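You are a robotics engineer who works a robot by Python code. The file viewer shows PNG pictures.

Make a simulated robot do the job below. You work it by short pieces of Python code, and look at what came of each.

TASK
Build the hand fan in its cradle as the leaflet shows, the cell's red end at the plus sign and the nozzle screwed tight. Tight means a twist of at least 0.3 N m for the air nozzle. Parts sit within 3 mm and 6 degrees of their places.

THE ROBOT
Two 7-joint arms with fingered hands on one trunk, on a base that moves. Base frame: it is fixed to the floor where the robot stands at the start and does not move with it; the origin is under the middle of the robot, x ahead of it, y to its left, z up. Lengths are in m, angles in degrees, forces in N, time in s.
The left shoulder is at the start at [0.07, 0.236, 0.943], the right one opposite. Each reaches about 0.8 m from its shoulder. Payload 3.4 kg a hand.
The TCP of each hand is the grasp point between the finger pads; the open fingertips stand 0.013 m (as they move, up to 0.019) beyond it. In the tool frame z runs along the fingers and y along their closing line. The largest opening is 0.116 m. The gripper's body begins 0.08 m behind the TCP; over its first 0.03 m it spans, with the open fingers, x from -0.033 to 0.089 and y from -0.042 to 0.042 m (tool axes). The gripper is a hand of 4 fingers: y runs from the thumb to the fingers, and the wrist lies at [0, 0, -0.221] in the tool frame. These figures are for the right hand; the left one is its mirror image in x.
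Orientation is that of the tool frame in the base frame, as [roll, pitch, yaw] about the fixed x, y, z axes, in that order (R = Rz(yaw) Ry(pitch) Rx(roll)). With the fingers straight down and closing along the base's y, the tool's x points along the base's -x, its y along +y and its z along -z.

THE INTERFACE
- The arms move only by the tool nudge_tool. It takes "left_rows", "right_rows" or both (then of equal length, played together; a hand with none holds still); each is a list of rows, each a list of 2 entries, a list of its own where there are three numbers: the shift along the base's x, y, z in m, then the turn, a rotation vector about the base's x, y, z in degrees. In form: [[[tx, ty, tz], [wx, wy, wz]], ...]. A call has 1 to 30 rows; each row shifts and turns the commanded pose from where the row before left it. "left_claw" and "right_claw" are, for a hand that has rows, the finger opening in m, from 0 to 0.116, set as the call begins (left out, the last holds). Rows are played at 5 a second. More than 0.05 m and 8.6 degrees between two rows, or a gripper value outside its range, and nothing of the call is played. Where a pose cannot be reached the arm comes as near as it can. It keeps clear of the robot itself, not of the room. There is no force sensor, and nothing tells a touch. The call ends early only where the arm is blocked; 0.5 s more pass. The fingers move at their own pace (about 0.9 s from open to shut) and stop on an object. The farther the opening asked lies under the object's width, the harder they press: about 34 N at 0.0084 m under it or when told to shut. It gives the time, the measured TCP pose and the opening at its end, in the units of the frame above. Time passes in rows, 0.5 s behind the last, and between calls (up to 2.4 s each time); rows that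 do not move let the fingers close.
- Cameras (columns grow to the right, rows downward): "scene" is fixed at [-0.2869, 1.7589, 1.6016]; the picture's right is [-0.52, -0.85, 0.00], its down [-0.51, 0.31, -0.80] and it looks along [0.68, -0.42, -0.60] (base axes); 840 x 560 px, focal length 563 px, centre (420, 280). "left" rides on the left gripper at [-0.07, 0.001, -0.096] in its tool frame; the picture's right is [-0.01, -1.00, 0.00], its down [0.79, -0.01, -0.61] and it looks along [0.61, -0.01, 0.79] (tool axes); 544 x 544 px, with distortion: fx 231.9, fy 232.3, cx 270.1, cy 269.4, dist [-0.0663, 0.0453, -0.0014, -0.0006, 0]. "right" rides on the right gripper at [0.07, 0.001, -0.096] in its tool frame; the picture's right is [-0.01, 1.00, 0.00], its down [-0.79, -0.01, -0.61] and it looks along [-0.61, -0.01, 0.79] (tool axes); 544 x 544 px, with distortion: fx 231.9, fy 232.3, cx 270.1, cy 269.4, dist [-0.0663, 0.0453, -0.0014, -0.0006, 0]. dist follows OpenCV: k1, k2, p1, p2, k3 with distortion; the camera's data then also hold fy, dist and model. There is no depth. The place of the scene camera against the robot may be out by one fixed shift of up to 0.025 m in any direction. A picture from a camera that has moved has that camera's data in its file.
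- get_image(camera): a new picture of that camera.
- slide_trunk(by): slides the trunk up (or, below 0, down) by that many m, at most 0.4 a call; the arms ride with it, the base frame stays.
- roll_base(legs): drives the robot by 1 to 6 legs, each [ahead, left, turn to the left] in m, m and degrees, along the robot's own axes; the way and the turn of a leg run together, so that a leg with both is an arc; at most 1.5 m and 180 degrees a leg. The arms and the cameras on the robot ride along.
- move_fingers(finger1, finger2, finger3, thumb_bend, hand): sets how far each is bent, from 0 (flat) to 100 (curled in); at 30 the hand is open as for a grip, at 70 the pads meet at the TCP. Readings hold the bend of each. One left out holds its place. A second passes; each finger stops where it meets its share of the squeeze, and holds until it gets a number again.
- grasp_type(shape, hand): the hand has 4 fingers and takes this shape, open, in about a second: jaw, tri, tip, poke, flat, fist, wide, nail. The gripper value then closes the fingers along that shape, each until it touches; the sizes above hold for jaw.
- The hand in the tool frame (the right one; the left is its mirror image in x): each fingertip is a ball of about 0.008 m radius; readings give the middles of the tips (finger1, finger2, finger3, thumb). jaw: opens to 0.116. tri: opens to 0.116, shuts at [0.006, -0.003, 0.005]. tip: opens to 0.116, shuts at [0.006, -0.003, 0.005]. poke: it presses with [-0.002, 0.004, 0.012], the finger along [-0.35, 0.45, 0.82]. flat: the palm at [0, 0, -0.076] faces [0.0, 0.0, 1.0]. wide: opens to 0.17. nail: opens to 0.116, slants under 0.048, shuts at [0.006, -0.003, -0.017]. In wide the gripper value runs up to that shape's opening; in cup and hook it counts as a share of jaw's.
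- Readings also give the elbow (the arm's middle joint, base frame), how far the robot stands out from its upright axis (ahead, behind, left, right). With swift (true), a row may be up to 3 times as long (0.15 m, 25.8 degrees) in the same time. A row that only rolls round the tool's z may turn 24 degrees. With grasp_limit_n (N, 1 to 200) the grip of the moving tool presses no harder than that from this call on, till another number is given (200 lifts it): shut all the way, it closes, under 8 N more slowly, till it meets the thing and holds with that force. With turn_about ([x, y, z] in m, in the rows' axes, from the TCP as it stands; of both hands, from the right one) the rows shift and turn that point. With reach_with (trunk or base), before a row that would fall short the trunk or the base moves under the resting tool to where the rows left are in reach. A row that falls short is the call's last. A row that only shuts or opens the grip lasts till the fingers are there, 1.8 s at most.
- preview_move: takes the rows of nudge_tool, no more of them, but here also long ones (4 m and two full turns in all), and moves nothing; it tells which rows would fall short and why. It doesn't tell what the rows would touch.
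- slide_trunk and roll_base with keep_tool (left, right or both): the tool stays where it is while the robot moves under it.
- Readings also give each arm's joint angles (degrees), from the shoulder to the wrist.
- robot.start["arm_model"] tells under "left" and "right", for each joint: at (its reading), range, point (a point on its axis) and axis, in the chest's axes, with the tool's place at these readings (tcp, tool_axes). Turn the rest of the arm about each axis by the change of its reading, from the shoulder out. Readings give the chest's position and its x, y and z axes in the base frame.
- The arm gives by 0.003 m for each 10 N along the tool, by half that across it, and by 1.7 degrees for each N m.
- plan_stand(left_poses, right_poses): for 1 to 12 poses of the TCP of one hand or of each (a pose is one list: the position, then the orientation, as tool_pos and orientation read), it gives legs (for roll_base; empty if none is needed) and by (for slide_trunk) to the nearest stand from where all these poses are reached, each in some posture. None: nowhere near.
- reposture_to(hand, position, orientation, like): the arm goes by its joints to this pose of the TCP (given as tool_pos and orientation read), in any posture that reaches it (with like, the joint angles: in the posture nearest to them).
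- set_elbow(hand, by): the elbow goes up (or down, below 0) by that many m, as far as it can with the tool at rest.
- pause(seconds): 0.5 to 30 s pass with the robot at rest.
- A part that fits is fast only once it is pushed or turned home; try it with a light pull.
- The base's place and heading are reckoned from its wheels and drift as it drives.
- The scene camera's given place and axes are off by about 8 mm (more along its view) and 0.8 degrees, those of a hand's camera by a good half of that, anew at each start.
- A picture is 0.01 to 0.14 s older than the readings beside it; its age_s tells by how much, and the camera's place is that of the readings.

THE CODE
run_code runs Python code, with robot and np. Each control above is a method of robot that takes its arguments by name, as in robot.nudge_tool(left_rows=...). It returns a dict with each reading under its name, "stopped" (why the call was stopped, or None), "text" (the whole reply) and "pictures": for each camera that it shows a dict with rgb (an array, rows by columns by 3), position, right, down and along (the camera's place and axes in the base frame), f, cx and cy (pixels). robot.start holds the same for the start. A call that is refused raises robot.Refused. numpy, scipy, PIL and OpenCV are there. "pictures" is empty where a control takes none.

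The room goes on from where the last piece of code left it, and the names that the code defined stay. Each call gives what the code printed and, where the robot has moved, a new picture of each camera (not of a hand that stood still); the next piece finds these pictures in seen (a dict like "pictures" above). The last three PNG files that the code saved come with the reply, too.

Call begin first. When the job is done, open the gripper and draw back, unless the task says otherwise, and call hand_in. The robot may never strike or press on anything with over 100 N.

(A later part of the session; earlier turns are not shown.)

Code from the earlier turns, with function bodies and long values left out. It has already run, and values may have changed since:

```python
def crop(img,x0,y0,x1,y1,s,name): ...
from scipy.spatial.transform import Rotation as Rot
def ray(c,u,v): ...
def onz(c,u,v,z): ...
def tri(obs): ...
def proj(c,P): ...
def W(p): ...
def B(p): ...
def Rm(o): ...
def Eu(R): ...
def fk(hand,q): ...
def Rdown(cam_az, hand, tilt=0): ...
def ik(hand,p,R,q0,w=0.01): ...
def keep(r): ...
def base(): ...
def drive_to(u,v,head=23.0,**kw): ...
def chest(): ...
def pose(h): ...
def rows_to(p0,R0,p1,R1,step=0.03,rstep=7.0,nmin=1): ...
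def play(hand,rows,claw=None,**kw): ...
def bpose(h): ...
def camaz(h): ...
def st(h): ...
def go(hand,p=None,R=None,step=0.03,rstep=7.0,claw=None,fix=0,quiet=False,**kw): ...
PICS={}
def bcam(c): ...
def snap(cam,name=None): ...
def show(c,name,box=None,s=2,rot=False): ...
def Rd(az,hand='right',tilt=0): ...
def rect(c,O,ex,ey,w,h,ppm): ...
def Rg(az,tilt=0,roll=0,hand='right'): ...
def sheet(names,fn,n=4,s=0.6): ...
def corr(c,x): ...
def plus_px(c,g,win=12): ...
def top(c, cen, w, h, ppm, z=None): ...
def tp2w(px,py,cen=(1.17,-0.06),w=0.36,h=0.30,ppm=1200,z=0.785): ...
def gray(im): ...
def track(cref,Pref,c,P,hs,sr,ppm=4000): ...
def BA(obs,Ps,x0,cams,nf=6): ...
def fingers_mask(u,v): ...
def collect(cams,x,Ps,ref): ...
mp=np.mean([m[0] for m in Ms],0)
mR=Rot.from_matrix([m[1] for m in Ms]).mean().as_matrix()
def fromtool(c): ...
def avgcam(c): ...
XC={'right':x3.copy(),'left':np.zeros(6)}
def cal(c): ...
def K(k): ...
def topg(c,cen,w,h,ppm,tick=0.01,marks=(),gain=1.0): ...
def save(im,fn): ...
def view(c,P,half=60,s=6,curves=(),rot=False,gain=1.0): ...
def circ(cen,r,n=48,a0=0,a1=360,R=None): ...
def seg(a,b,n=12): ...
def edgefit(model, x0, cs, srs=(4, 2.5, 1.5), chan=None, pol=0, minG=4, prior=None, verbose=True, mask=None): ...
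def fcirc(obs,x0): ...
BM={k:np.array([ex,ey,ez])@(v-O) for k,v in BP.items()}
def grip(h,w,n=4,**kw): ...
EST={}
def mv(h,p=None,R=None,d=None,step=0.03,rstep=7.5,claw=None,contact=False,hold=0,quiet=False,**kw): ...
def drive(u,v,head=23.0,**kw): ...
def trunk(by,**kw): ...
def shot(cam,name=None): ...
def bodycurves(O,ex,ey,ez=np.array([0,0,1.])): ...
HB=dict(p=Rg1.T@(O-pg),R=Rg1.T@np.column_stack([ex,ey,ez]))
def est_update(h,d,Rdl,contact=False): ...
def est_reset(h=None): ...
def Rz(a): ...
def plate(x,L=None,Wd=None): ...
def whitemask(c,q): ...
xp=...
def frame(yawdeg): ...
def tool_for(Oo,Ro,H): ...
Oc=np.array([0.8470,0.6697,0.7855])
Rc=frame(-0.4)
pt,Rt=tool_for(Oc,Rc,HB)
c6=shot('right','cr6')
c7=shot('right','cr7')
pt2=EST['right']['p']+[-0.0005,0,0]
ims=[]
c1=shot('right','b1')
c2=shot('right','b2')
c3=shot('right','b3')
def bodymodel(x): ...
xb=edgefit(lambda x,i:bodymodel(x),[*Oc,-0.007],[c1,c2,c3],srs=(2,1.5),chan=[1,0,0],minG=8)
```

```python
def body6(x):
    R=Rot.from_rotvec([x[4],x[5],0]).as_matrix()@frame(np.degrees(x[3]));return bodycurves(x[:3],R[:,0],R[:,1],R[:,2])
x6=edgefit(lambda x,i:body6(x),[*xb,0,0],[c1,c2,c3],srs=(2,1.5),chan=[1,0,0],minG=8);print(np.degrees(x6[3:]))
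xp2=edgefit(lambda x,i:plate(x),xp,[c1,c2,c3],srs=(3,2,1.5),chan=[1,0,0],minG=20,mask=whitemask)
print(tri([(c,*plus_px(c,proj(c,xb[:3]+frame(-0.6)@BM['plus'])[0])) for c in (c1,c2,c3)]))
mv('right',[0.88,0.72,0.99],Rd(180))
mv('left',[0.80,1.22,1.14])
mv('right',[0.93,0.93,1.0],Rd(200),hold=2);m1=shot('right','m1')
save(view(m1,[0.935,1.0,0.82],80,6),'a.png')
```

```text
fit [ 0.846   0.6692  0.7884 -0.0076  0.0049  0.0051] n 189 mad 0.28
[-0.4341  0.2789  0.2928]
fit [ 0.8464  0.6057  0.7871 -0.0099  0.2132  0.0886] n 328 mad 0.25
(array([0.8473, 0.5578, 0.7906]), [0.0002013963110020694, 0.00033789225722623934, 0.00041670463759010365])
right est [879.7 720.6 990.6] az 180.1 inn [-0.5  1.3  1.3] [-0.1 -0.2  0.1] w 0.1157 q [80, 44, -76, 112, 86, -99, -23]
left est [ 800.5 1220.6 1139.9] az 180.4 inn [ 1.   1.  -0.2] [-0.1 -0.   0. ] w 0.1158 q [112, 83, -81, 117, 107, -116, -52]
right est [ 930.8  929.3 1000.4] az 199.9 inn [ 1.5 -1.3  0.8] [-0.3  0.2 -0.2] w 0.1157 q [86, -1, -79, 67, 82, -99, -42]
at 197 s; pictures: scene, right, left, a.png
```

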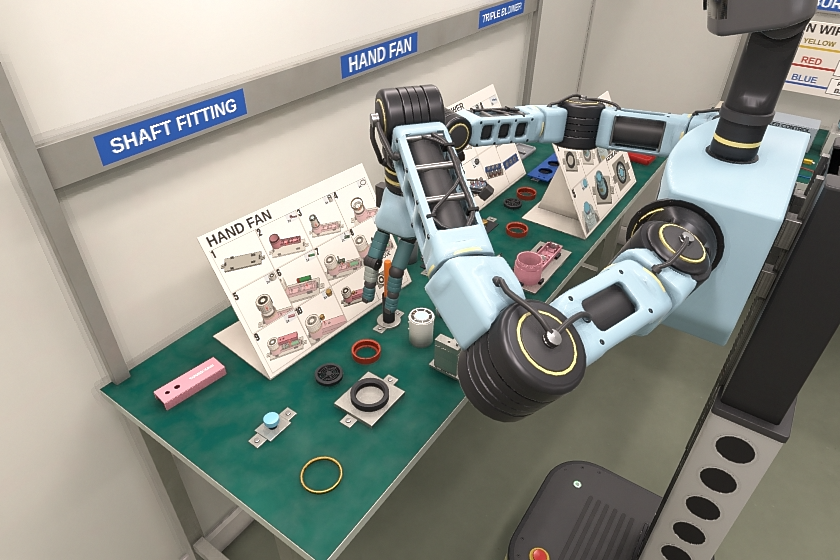

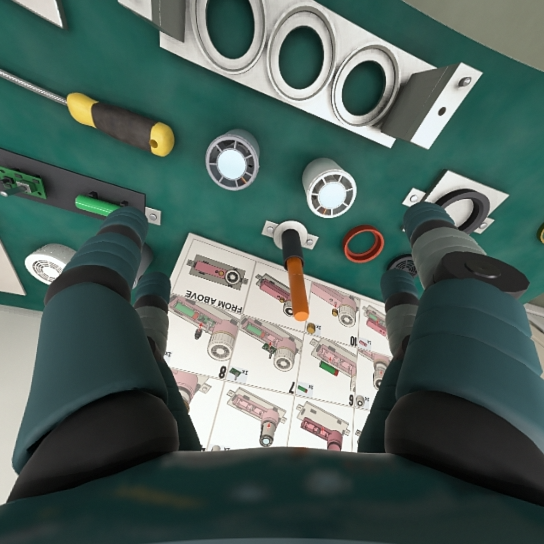

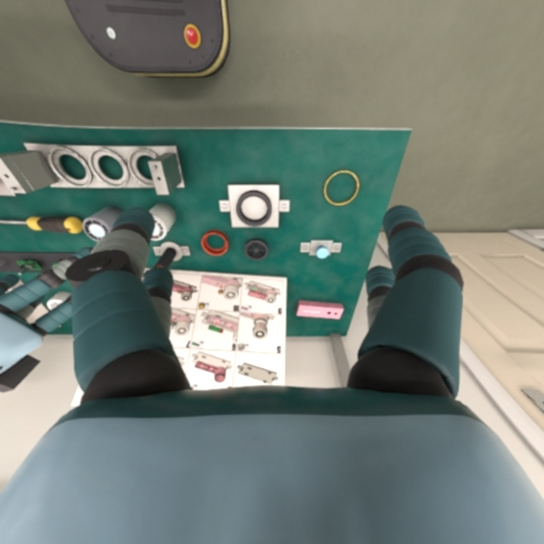

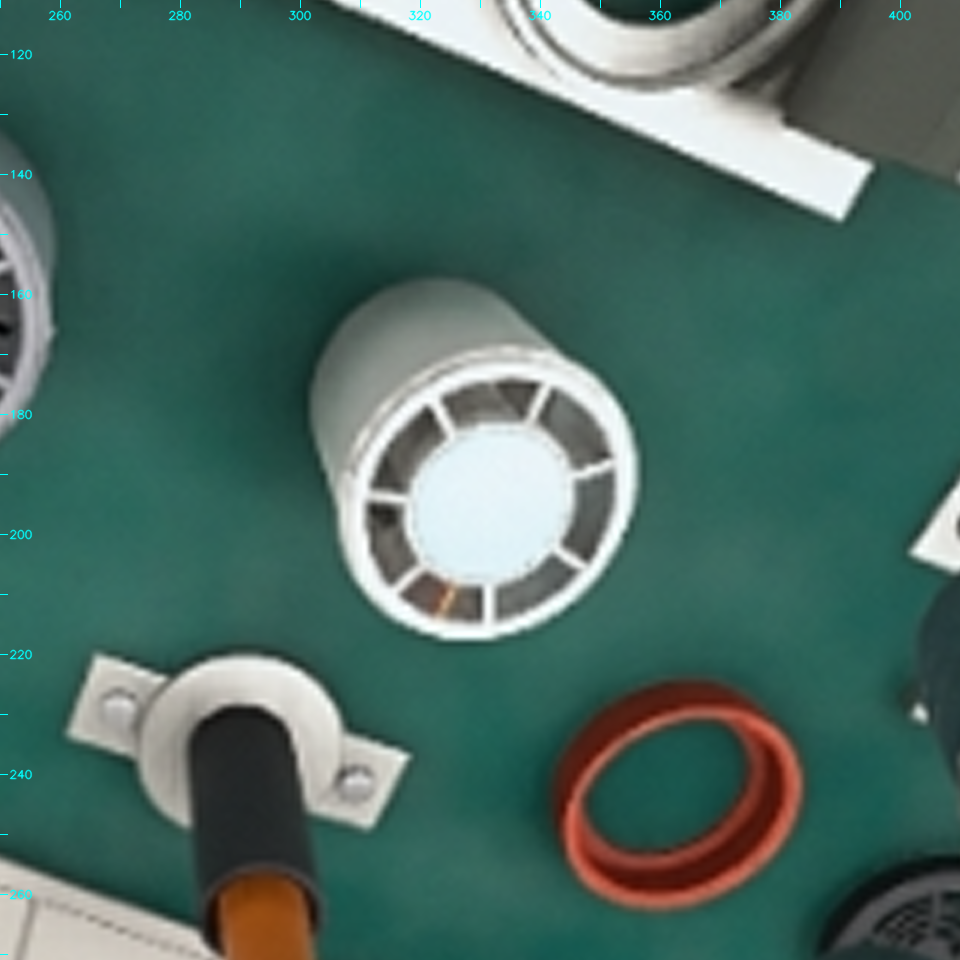

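```python
mv('right',[0.86,0.78,1.02],Rd(180))
drive(0.50,1.02)
mv('right',[0.90,0.99,1.0],Rd(180),hold=2);m1=shot('right','m1')
mv('right',[0.91,0.99,0.90],Rd(180),hold=2);m2=shot('right','m2')
mv('right',[0.92,0.98,1.0],Rd(180))
mv('right',[0.95,0.96,0.99],Rd(270),hold=2);m3=shot('right','m3')
mv('right',[1.0,0.95,0.99],Rd(305),hold=2);m4=shot('right','m4')
save(np.vstack([np.hstack([view(c,[0.935,1.0,0.825],60,5) for c in cc]) for cc in ((m1,m2),(m3,m4))]),'a.png')
```

```text
right est [ 860.3  781.4 1020.2] az 180.1 inn [0.7 2.8 0.4] [ 0.2 -0.3  0.3] w 0.1157 q [84, 33, -75, 111, 88, -102, -13]
base [0.4986 1.021  0.    ] 22.4
right est [899.8 989.3 999.9] az 179.8 inn [-0.3 -1.4 -0.1] [-0.  -0.1 -0.4] w 0.1157 q [82, 24, -78, 108, 86, -101, -8]
right est [910.3 990.3 900.6] az 180.0 inn [0.8 0.7 1.5] [-0.1  0.1  0.2] w 0.1157 q [73, 24, -85, 103, 74, -92, -12]
right est [ 920.   978.9 1000.3] az 180.0 inn [-0.1 -3.   0.7] [-0.1 -0.   0.2] w 0.1157 q [82, 25, -77, 104, 85, -101, -12]
right est [950.3 960.7 988.9] az 270.1 inn [ 0.7  1.5 -2.3] [0.3 0.  0.2] w 0.1157 q [83, 27, -80, 99, 85, -98, -109]
right est [999.8 950.  989.9] az 305.0 inn [-0.5 -0.1 -0.3] [-0.3  0.2  0.1] w 0.1157 q [84, 24, -80, 86, 84, -98, -153]
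at 211 s; pictures: scene, right, left, a.png
```

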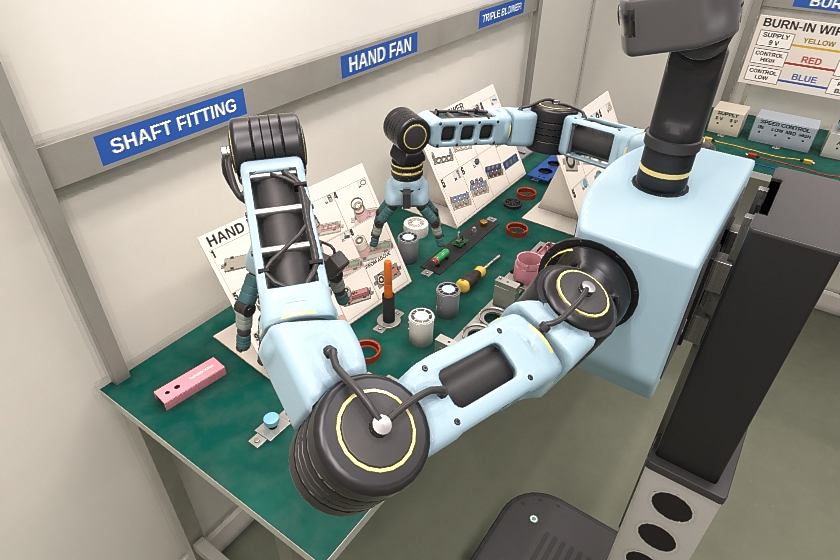

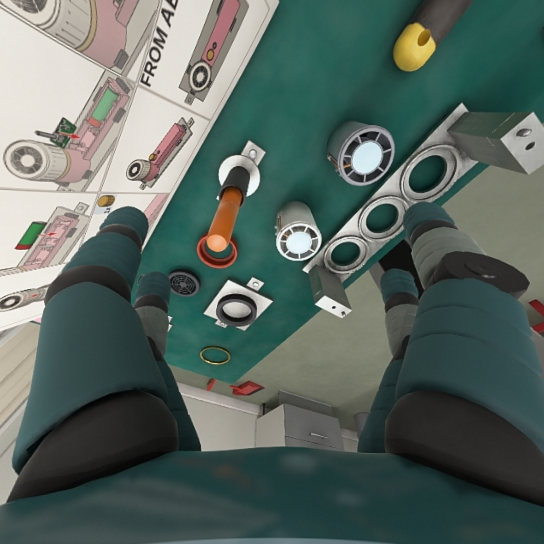

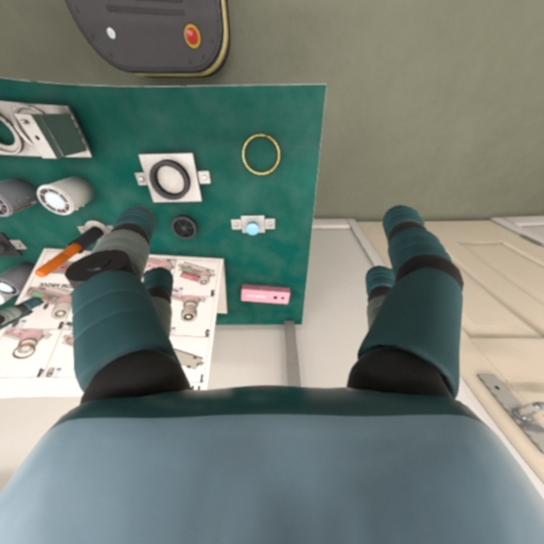

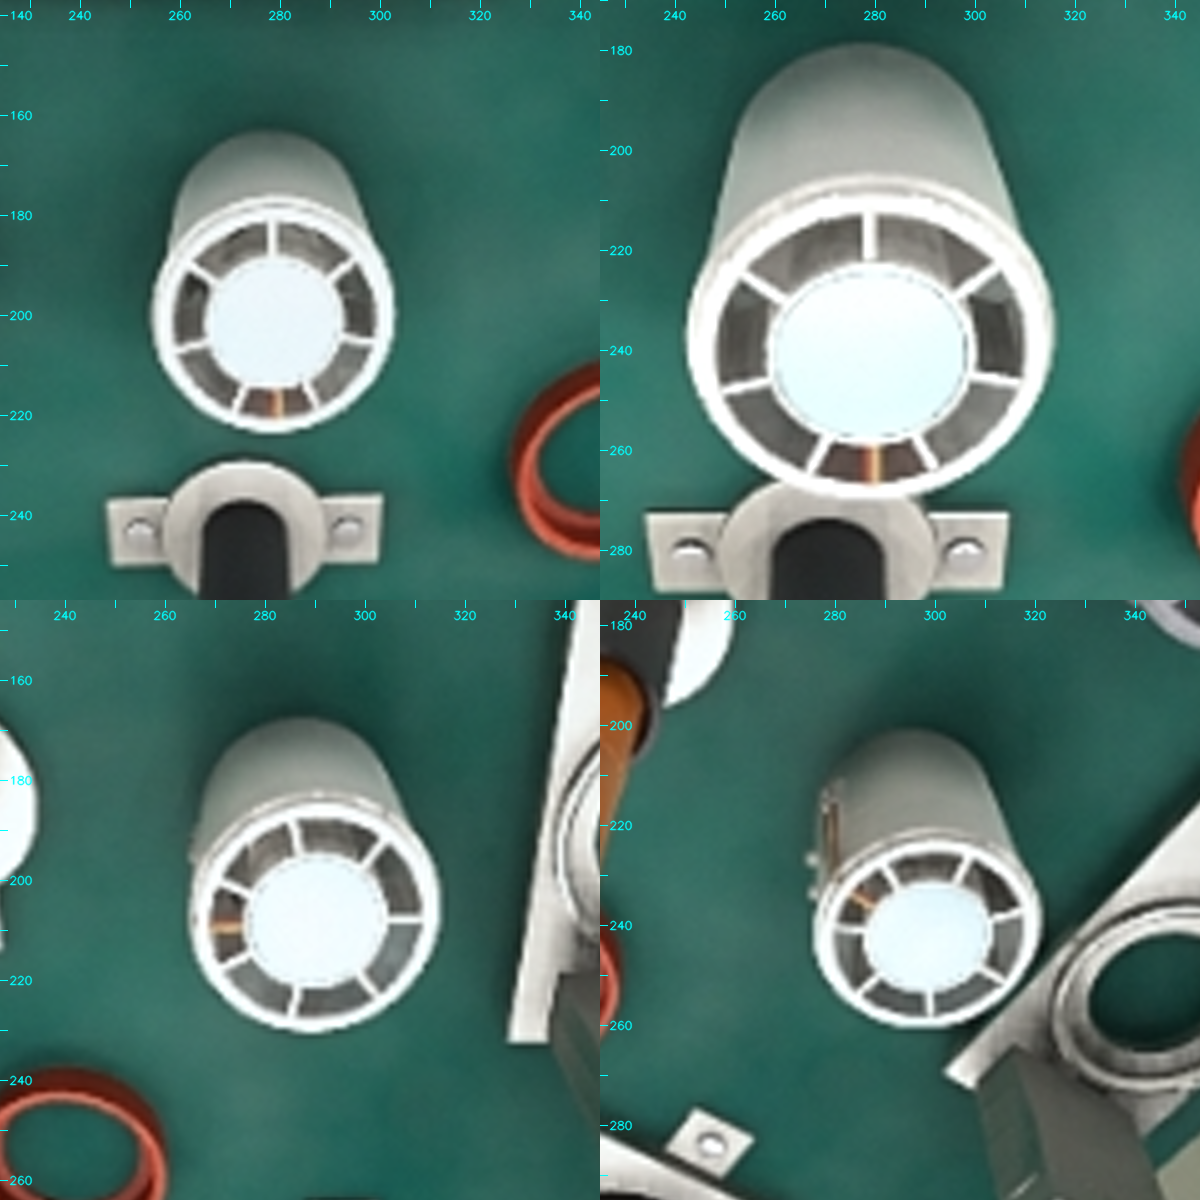

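```python
ms=[m1,m2,m3,m4]
p,e=tri([(m1,278.6,201.3),(m2,279.2,240.5),(m3,290.2,208),(m4,298.4,242)]);print(p,e)
def facing(c,cen,r,half=70,n=24,back=False):
    d=c['position']-cen;a=np.degrees(np.arctan2(d[1],d[0]))+(180 if back else 0);return circ(cen,r,n,a-half,a+half)
def mot(x,i):
    c=ms[i];t=np.array([x[0],x[1],x[2]]);b=np.array([x[0],x[1],x[5]])
    return [circ(t,x[3]),facing(c,t,x[4],80,back=True),facing(c,b,x[6],55)]
xm=edgefit(mot,[*p,0.0215,0.026,0.780,0.025],ms,srs=(3,2,1.5),chan=[1,0,0],minG=8)
save(np.vstack([np.hstack([view(ms[i],[0.935,1.0,0.825],60,5,mot(xm,i)) for i in cc]) for cc in ((0,1),(2,3))]),'a.png')
mv('right',[0.90,0.85,1.0],Rd(200))
mv('right',[0.87,0.66,0.92],Rd(180),hold=2);c1=shot('right','b4')
mv('right',[0.847,0.67,0.92],Rd(90),hold=2);c2=shot('right','b5')
xb2=edgefit(lambda x,i:bodymodel(x),xb,[c1,c2],srs=(6,4,2,1.5),chan=[1,0,0],minG=8)
save(np.hstack([view(c,[0.847,0.64,0.81],(110,110),3,bodymodel(xb2)) for c in (c1,c2)]),'b.png')
```

```text
[0.9322 0.9946 0.8456] [0.0014141190917209194, 0.000253854641380941, 0.0009547684383282827, 0.00042516210342233497]
fit [0.9321 0.9946 0.8472 0.0221 0.0253 0.7829 0.0249] n 349 mad 0.26
right est [ 899.9  850.1 1000.9] az 199.9 inn [-0.3  0.2  1.6] [-0.   0.1 -0.1] w 0.1157 q [81, 52, -76, 121, 89, -99, -42]
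right est [869.9 659.9 920.2] az 180.1 inn [-0.2 -0.2  0.4] [0.1 0.1 0.1] w 0.1157 q [67, 87, -78, 122, 83, -82, -55]
right est [847.5 670.2 919.7] az 89.9 inn [ 1.   0.3 -0.6] [ 0.1  0.4 -0.2] w 0.1157 q [63, 90, -75, 128, 83, -81, 38]
fit [ 0.8459  0.6684  0.7879 -0.012 ] n 147 mad 0.24
at 220 s; pictures: scene, right, a.png, b.png
```

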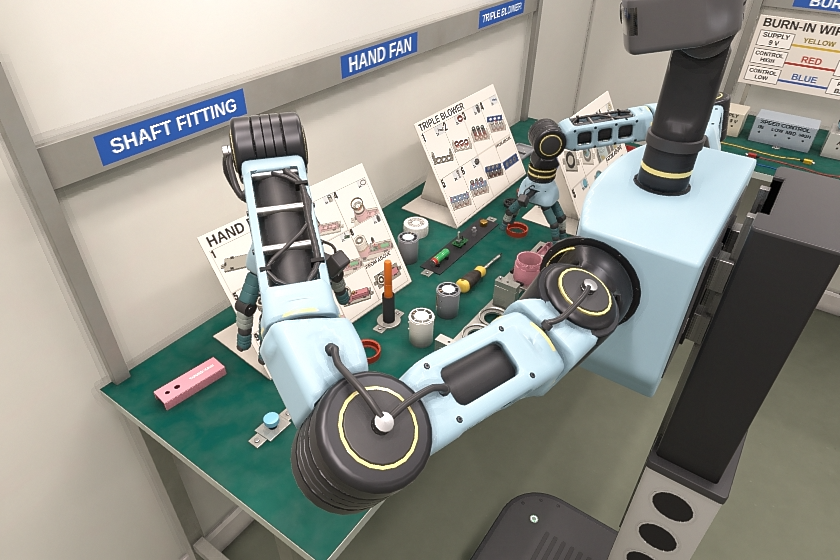

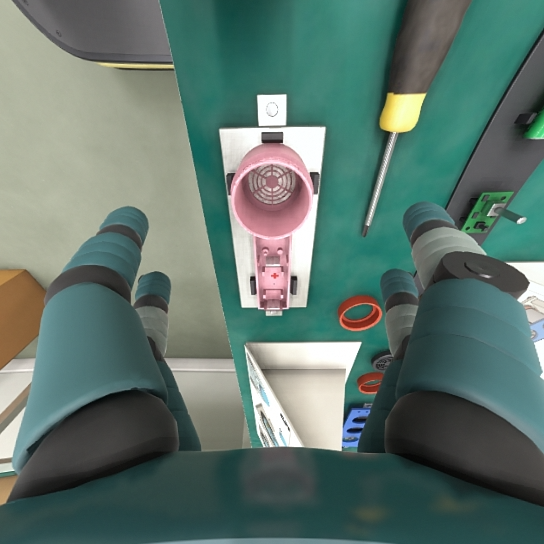

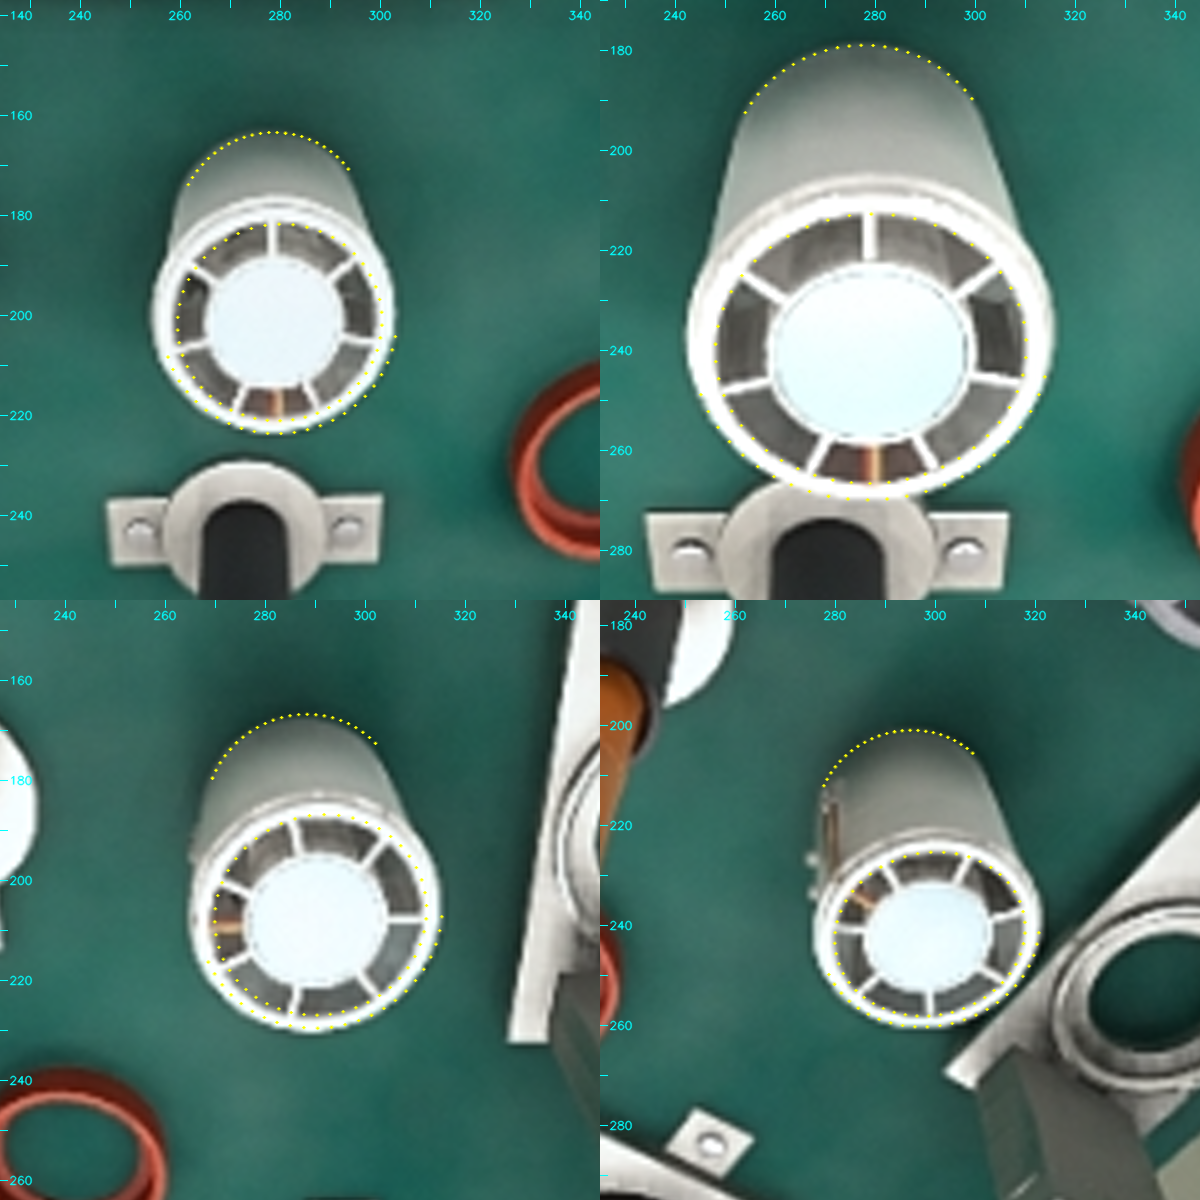

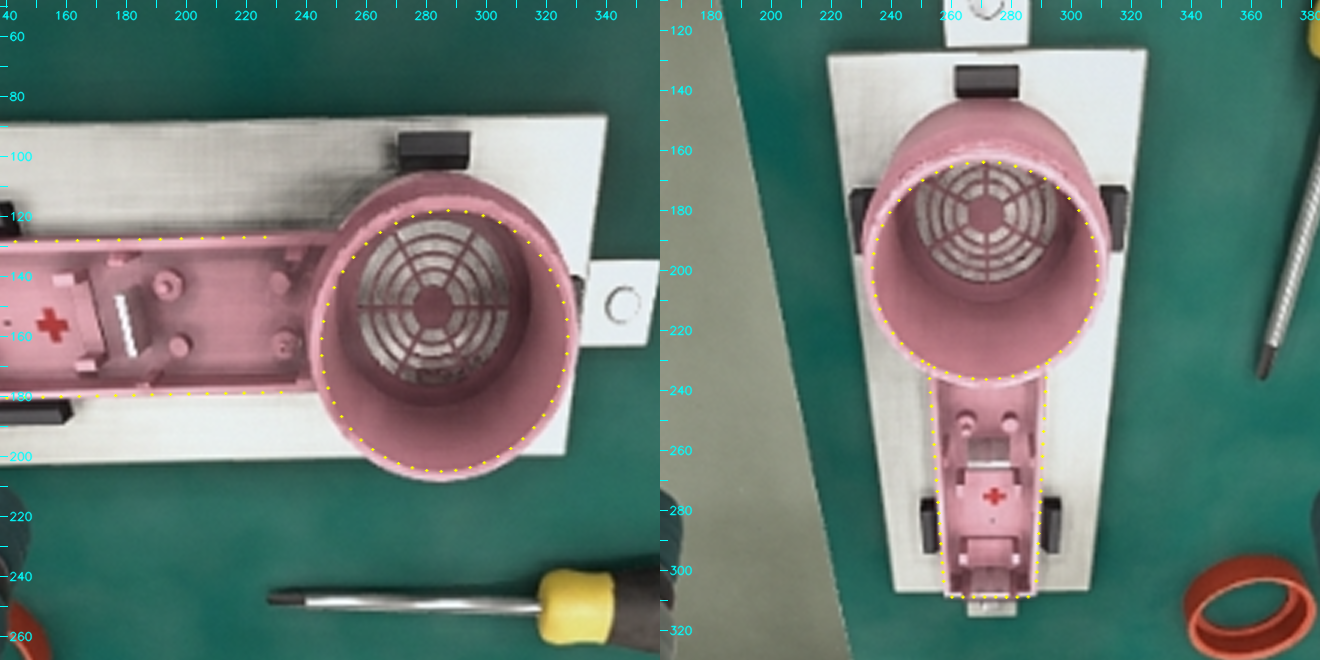

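```python
print(tri([(c1,282.3,150.5),(c2,271.7,181.7)]))
mv('right',[0.87,0.75,0.98],Rd(135))
mv('right',[0.92,0.97,0.98],Rd(180))
mv('right',[0.9321,0.9946,0.90],claw=0.072,hold=2)
mv('right',[0.9321,0.9946,0.865],step=0.012,hold=1);c=shot('right','m5')
ms=[c];xm2=edgefit(lambda x,i:mot(np.r_[x,xm[2:]],i),xm[:2],ms,srs=(3,2),chan=[1,0,0],minG=8)
save(view(c,(272,260),(170,150),3,mot(xm,0)),'a.png')
```

```text
(array([0.846 , 0.6681, 0.7881]), [3.579450426048645e-05, 3.5794504260471246e-05])
right est [870.6 749.3 979.1] az 135.0 inn [ 1.3 -1.5 -2. ] [ 0.1 -0.  -0. ] w 0.1157 q [69, 74, -68, 129, 87, -95, 8]
right est [919.8 970.1 978.6] az 180.1 inn [-0.3  0.2 -2.5] [-0.2 -0.1  0.1] w 0.1157 q [78, 26, -76, 106, 81, -101, -13]
right est [931.8 994.7 900.4] az 180.1 inn [-0.8  0.3  1. ] [-0.1 -0.1  0. ] w 0.0732 q [72, 21, -83, 98, 73, -92, -15]
right est [931.8 994.8 865.2] az 180.1 inn [-0.9  0.8  0.5] [-0.1 -0.1  0. ] w 0.0732 q [69, 20, -85, 95, 70, -89, -16]
fit [0.9302 0.9946] n 90 mad 0.71
at 228 s; pictures: scene, right, a.png
```

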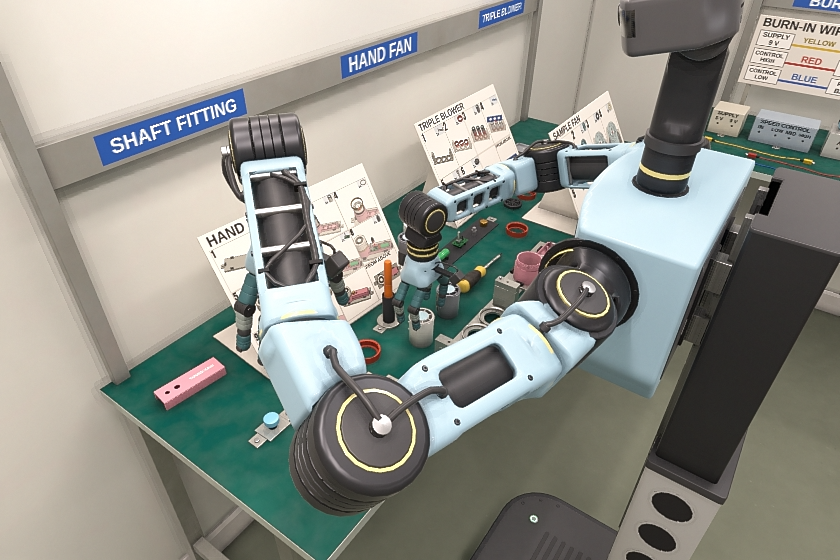

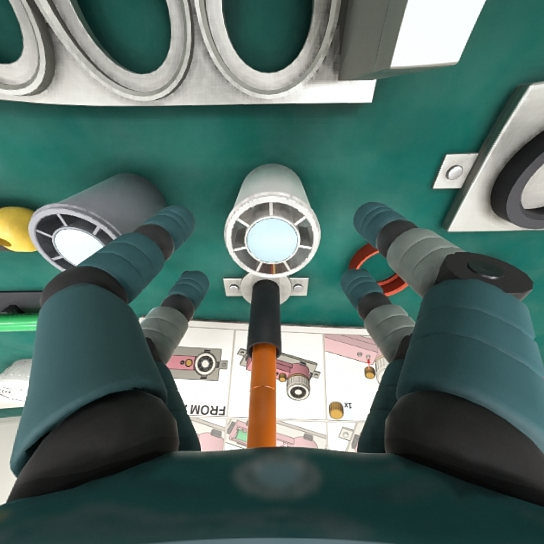

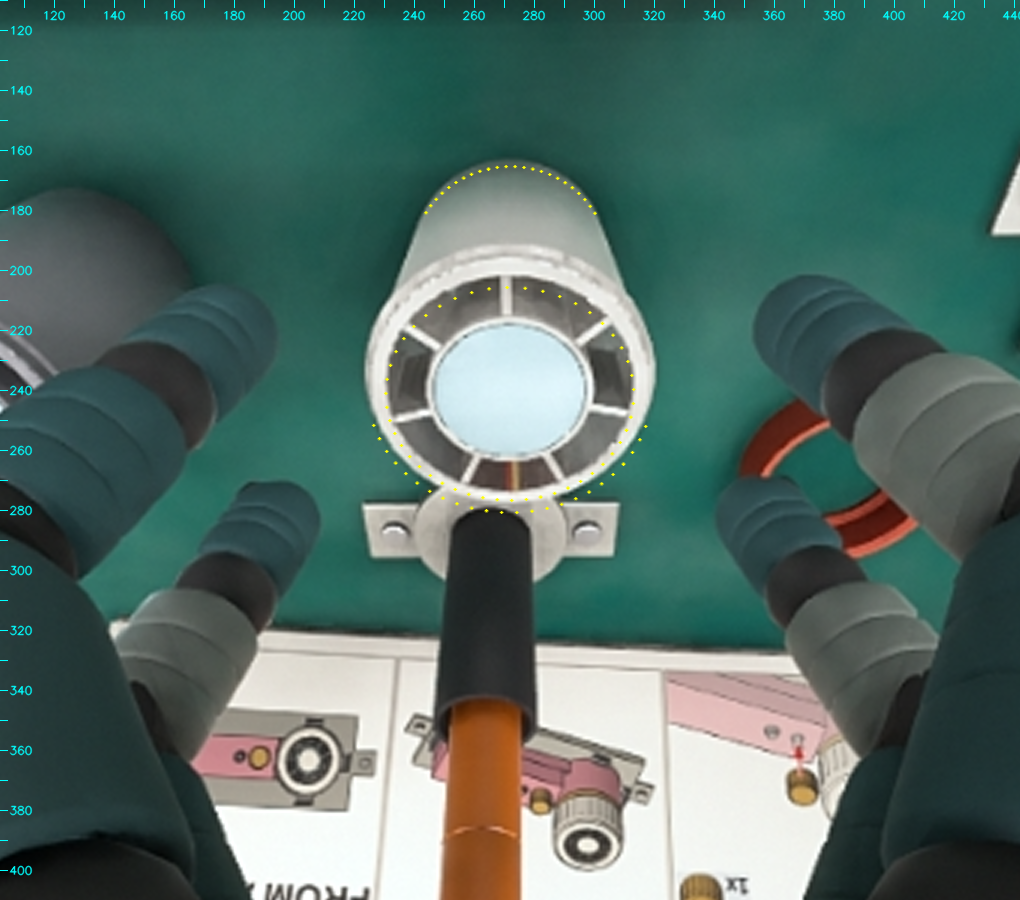

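```python
m5=c;ms=[m1,m2,m3,m4,m5]
xm=edgefit(mot,[0.9315,0.9946,0.8455,0.022,0.0252,0.781,0.025],ms,srs=(3,2,1.5),chan=[1,0,0],minG=8)
print(PICS['m5']['position'],PICS['m5']['tp'],PICS['m5']['ep'],fromtool(PICS['m5'])['position'])
mv('right',[xm[0]-0.0003,xm[1],0.8445],step=0.007,hold=1);c=shot('right','m6');ms=[c]
a=view(c,(272,260),(110,130),3,mot(xm,0))
r=grip('right',0.0,n=6,grasp_limit_n=16);print(r['right_gripper_width'],r['right_fingertips'])
c=shot('right','m7');ms=[c];b=view(c,(272,260),(110,130),3,mot(xm,0));save(np.hstack([a,b]),'a.png')
```

```text
fit [0.9321 0.9946 0.8474 0.0222 0.0252 0.7847 0.0254] n 380 mad 0.32
[0.8616 0.9974 0.9611] [0.9312 0.9954 0.8655] [0.9318 0.9948 0.8652] [0.862  0.996  0.9617]
right est [932.  994.5 844.8] az 180.1 inn [ 0.8 -0.5  1.2] [-0.1 -0.1  0. ] w 0.0732 q [67, 20, -87, 94, 68, -87, -17]
0.0328 [[0.0187, 0.0238, 0.0053], [-0.0185, 0.0247, 0.0047], [-0.0194, -0.0227, 0.0039], [0.0182, -0.0235, 0.0038]]
at 232 s; pictures: scene, right, a.png
```

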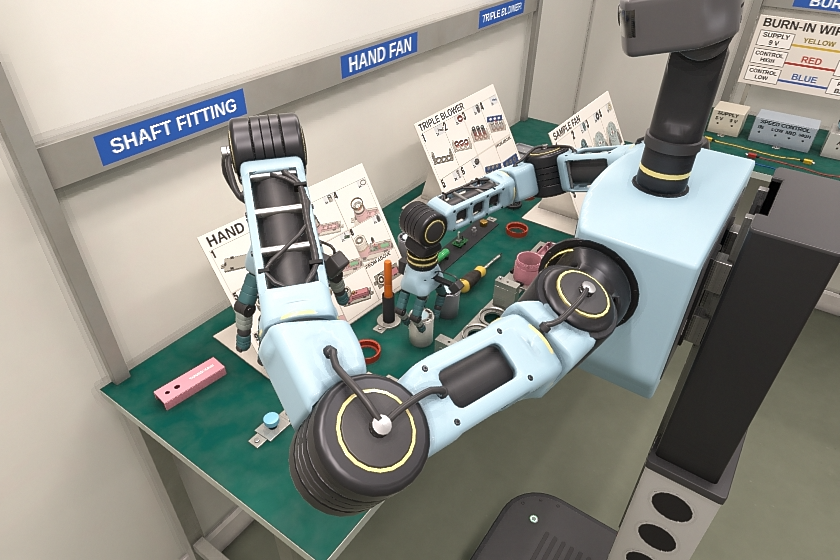

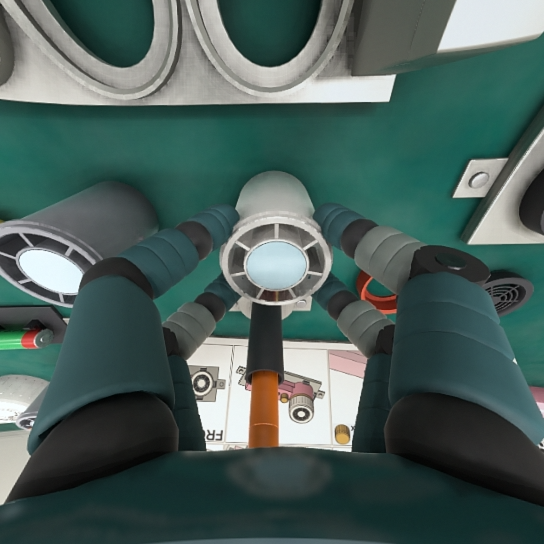

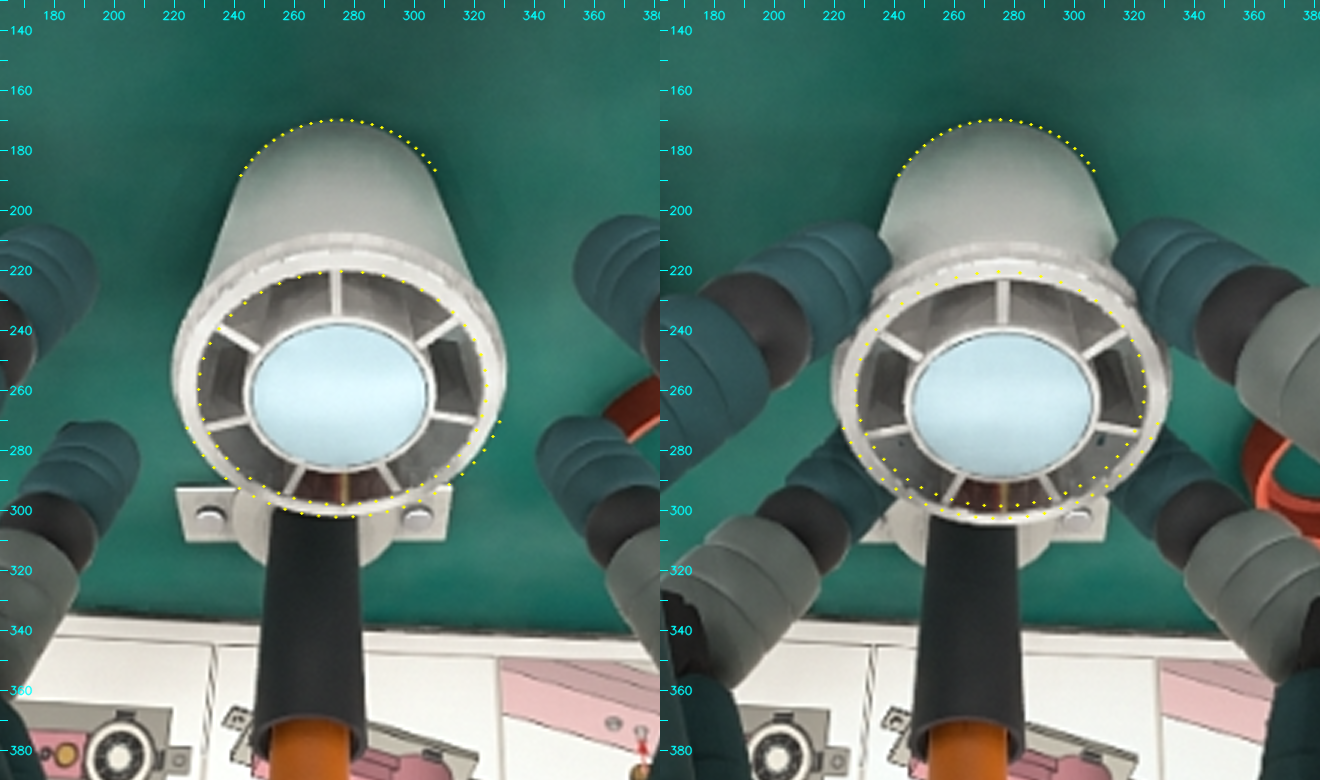

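```python
def toolcam(c):
    c=dict(c);c['position']=mp.copy();c['right'],c['down'],c['along']=mR.T
    c['f']=231.9;c['fy']=232.3
    return corr(c,XC['right'])
def incam(c,p,R):   # camera placed by a given tool pose
    t=toolcam(c);t['position']=p+R@t['position']
    for k in('right','down','along'): t[k]=R@t[k]
    return t
mv('right',d=[0,0,0.02],step=0.007)
mv('right',[0.925,0.99,0.95],step=0.02,hold=2);c=shot('right','m8')
t=incam(c,np.zeros(3),Rd(180));ms=[t]
def mot5(x,c):
    R=Rot.from_rotvec([x[3],x[4],0]).as_matrix();T=lambda cu:x[:3]+(cu-x[:3])@R.T
    tt=np.array(x[:3]);b=tt-[0,0,0.0645];d=c['position']-tt;a=np.degrees(np.arctan2(d[1],d[0]))
    sil=[seg(b+Rz(a+s*72)@[0.025,0,0.003],b+Rz(a+s*72)@[0.025,0,0.045],10) for s in(-1,1)]
    return [T(circ(tt,0.0222)),T(facing(c,tt,0.0252,80,back=True)),T(facing(c,b,0.025,55))]+[T(s) for s in sil]
xh=edgefit(lambda x,i:mot5(x,t),[0.001,0,0.003,0,0],ms,srs=(4,3,2,1.5),chan=[1,0,0],minG=8,prior=lambda x:np.array([(x[2]-0.003)/0.002]))
print(np.degrees(xh[3:]))
save(view(t,(272,250),(110,110),5,mot5(xh,t)),'a.png')
```

```text
right est [932.1 994.5 865. ] az 180.1 inn [0.5 0.1 1.1] [-0.1 -0.1  0. ] w 0.0328 q [69, 21, -85, 95, 70, -89, -16]
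right est [924.7 989.7 950.3] az 180.1 inn [-1.3 -1.1  1.1] [ 0. -0.  0.] w 0.0328 q [76, 23, -79, 102, 78, -98, -13]
fit [-0.0005  0.0006  0.004  -0.0088  0.0085] n 104 mad 0.13
[-0.5036  0.4892]
at 235 s; pictures: scene, right, a.png
```

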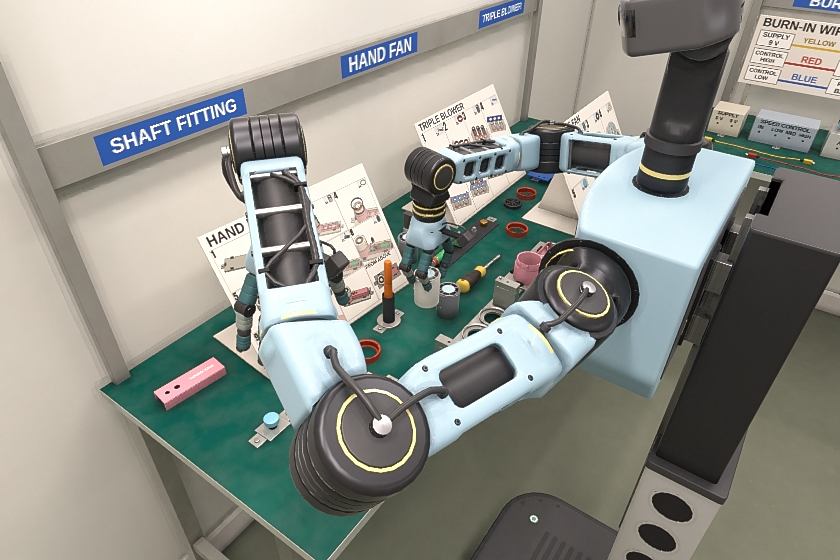

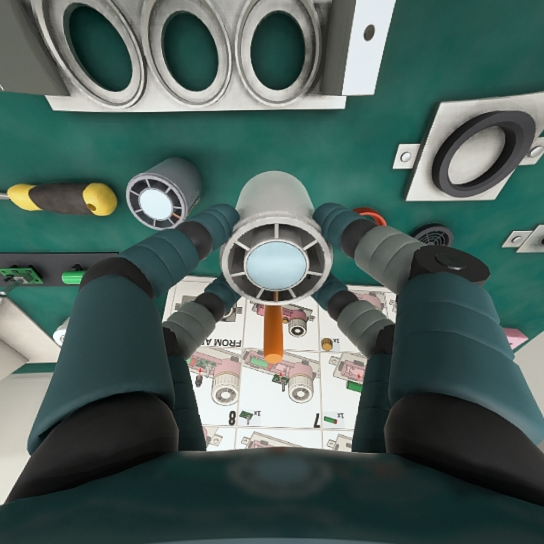

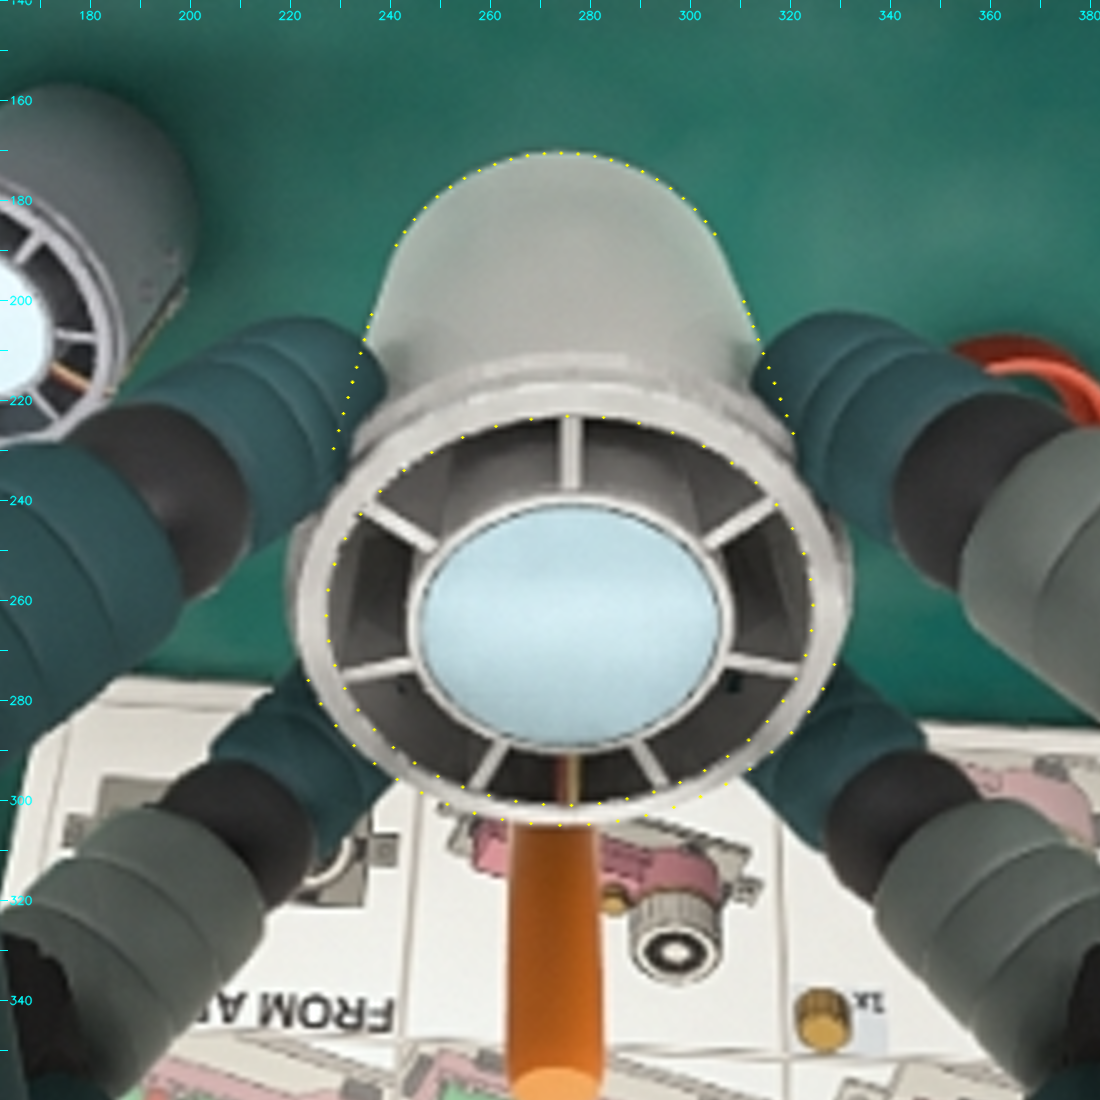

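```python
a=onz(t,276.1,230,0.004);b=onz(t,275.5,296,0.003);wa=np.degrees(np.arctan2(*(b-a)[[1,0]]));print(a,b,wa)
azp=180+(269.3-360-wa);print(azp)
off=Rz(azp-180)@np.array([-0.0008,0.0003,0])
Pm=np.array([xb2[0],xb2[1],0])-off
mv('right',[0.89,0.80,0.97],Rd(135))
mv('right',Pm+[0,0,0.95],Rd(azp))
mv('right',Pm+[0,0,0.912],step=0.012,hold=3);c=shot('right','m9')
xq=edgefit(lambda x,i:[circ([x[0],x[1],xb2[2]+0.0536],0.028,30,20,160)]+bodymodel(np.r_[x,xb2[2:]])[1:],xb2[:2],[c],srs=(3,2),chan=[1,0,0],minG=8)
save(view(c,(272,230),(110,110),5,bodymodel(xb2)),'a.png')
```

```text
[-0.0195  0.0008  0.004 ] [0.0189 0.0002 0.003 ] -0.8889485138001011
90.18894851380011
right est [889.7 800.  969.2] az 135.1 inn [-0.6  0.1 -1.7] [-0.   0.   0.2] w 0.0321 q [69, 62, -69, 125, 83, -97, 15]
right est [845.3 667.6 950. ] az 90.1 inn [-0.8 -0.1  0.1] [ 0.1 -0.2 -0.2] w 0.0321 q [61, 92, -67, 130, 87, -84, 37]
right est [846.2 666.6 912. ] az 90.1 inn [ 1.6 -2.9 -0.1] [-0.1  0.   0. ] w 0.0321 q [57, 91, -71, 128, 82, -79, 38]
fit [0.8473 0.6685] n 47 mad 0.61
at 242 s; pictures: scene, right, a.png
```

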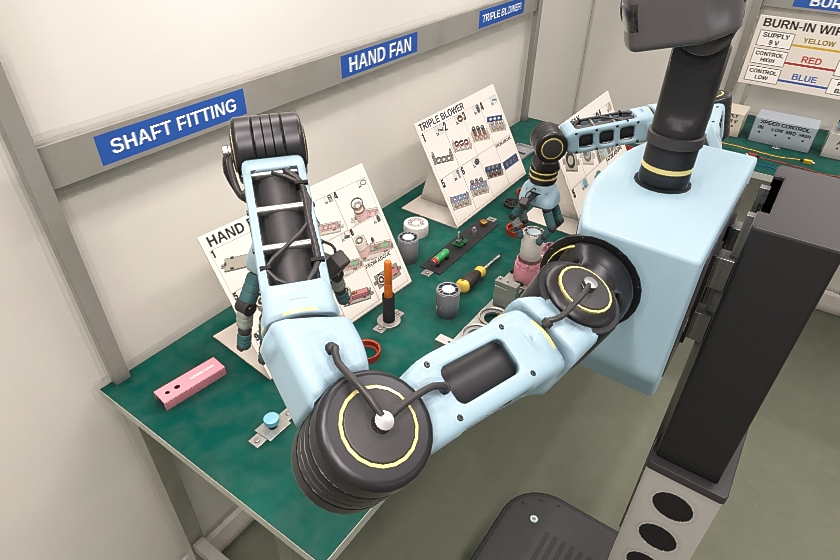

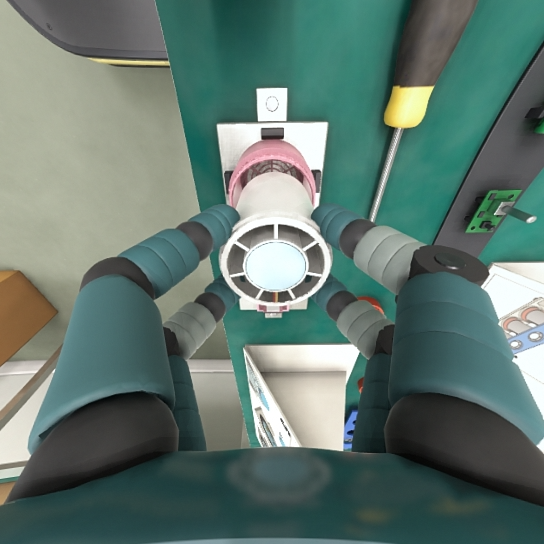

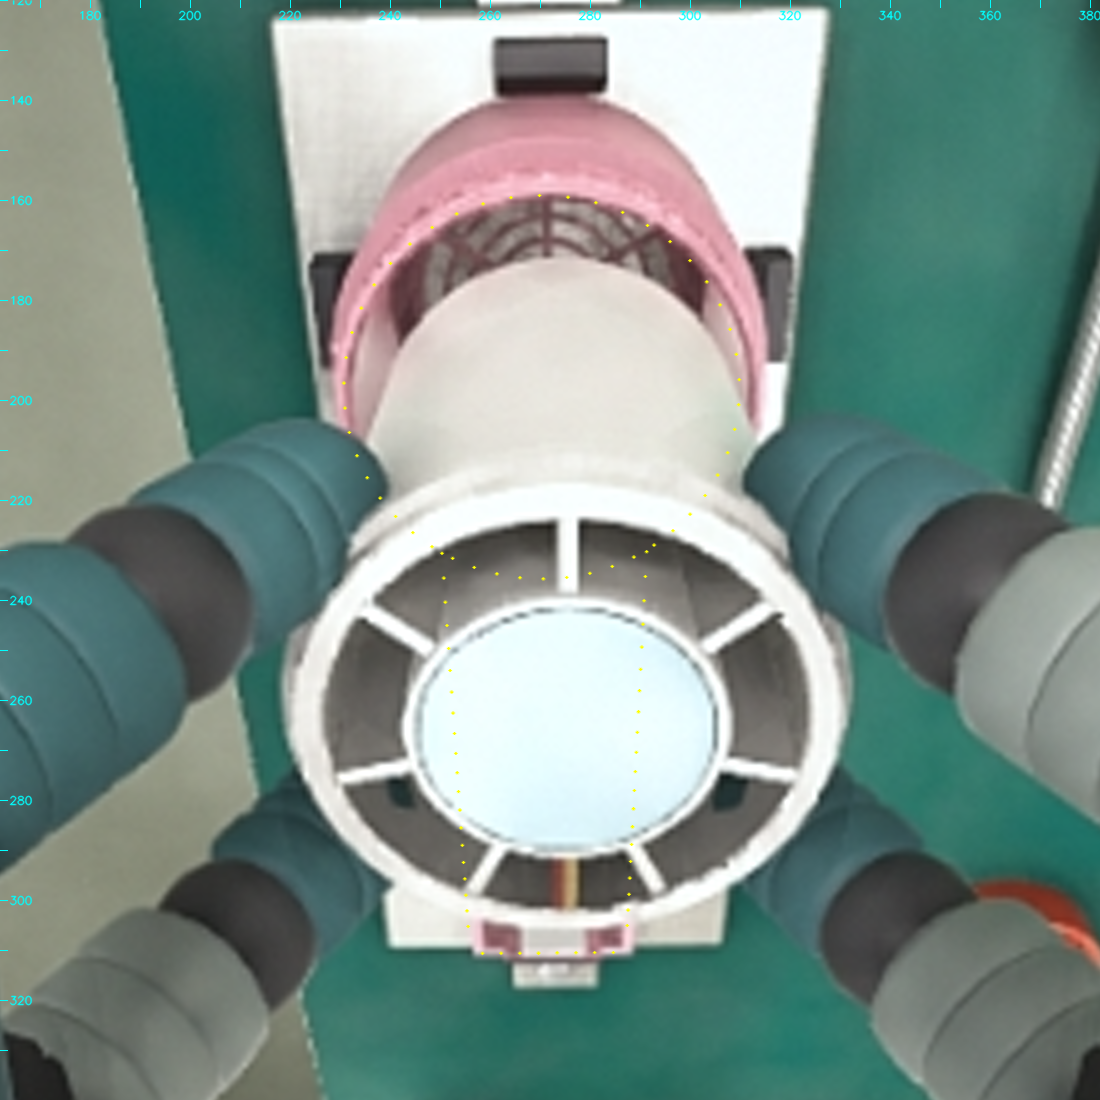

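```python
def ecam(c): return incam(c,c['ep'],c['eR'])
t=ecam(c);pe=c['ep']
xq=edgefit(lambda x,i:[circ([x[0],x[1],xb2[2]+0.0536],0.028,30,0,180)],xb2[:2],[t],srs=(3,2),chan=[1,0,0],minG=8)
xh=edgefit(lambda x,i:mot5(x,t),[pe[0],pe[1],pe[2]+0.004,0,0],[t],srs=(4,3,2,1.5),chan=[0,1,0],minG=8,prior=lambda x:np.array([(x[2]-pe[2]-0.004)/0.001]))
bot=xh[:3]+Rot.from_rotvec([xh[3],xh[4],0]).apply([0,0,-0.0645]);print(bot,xh[:3],np.degrees(xh[3:]))
d=np.r_[xq-(bot[:2]+xh[:2])/2,0];print(d)
d=np.clip(d,-0.002,0.002)
mv('right',d=d+[0,0,-0.005],step=0.004)
ims=[]
for z in (0.893,0.872,0.856):
    p=EST['right']['p'].copy();p[2]=z
    mv('right',p,step=0.004,hold=2,contact=True);c=shot('right');ims.append(view(c,(272,230),(80,100),3))
save(np.hstack(ims),'a.png')
```

```text
fit [0.8453 0.6693] n 30 mad 0.39
fit [0.8465 0.6669 0.9162 0.0032 0.0001] n 101 mad 0.13
[0.8465 0.6671 0.8517] [0.8465 0.6669 0.9162] [0.183  0.0075]
[-0.0012  0.0023  0.    ]
right est [845.1 668.6 907.3] az 90.1 inn [ 0.5 -0.3  1.2] [-0.2  0.   0. ] w 0.032 q [56, 91, -71, 128, 81, -78, 38]
right est [845.1 668.6 893. ] az 90.1 inn [0.6 1.1 0.5] [-0.1  0.   0. ] w 0.032 q [55, 90, -72, 127, 79, -76, 38]
right est [845.1 668.6 872. ] az 90.1 inn [-1.   0.7  0.9] [-0.1  0.   0. ] w 0.032 q [53, 88, -74, 126, 76, -74, 39]
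right est [845.1 668.6 856. ] az 90.1 inn [ 1.8 -0.1  1.8] [-0.1  0.1  0. ] w 0.0323 q [51, 87, -75, 124, 74, -72, 39]
at 249 s; pictures: scene, right, a.png
```

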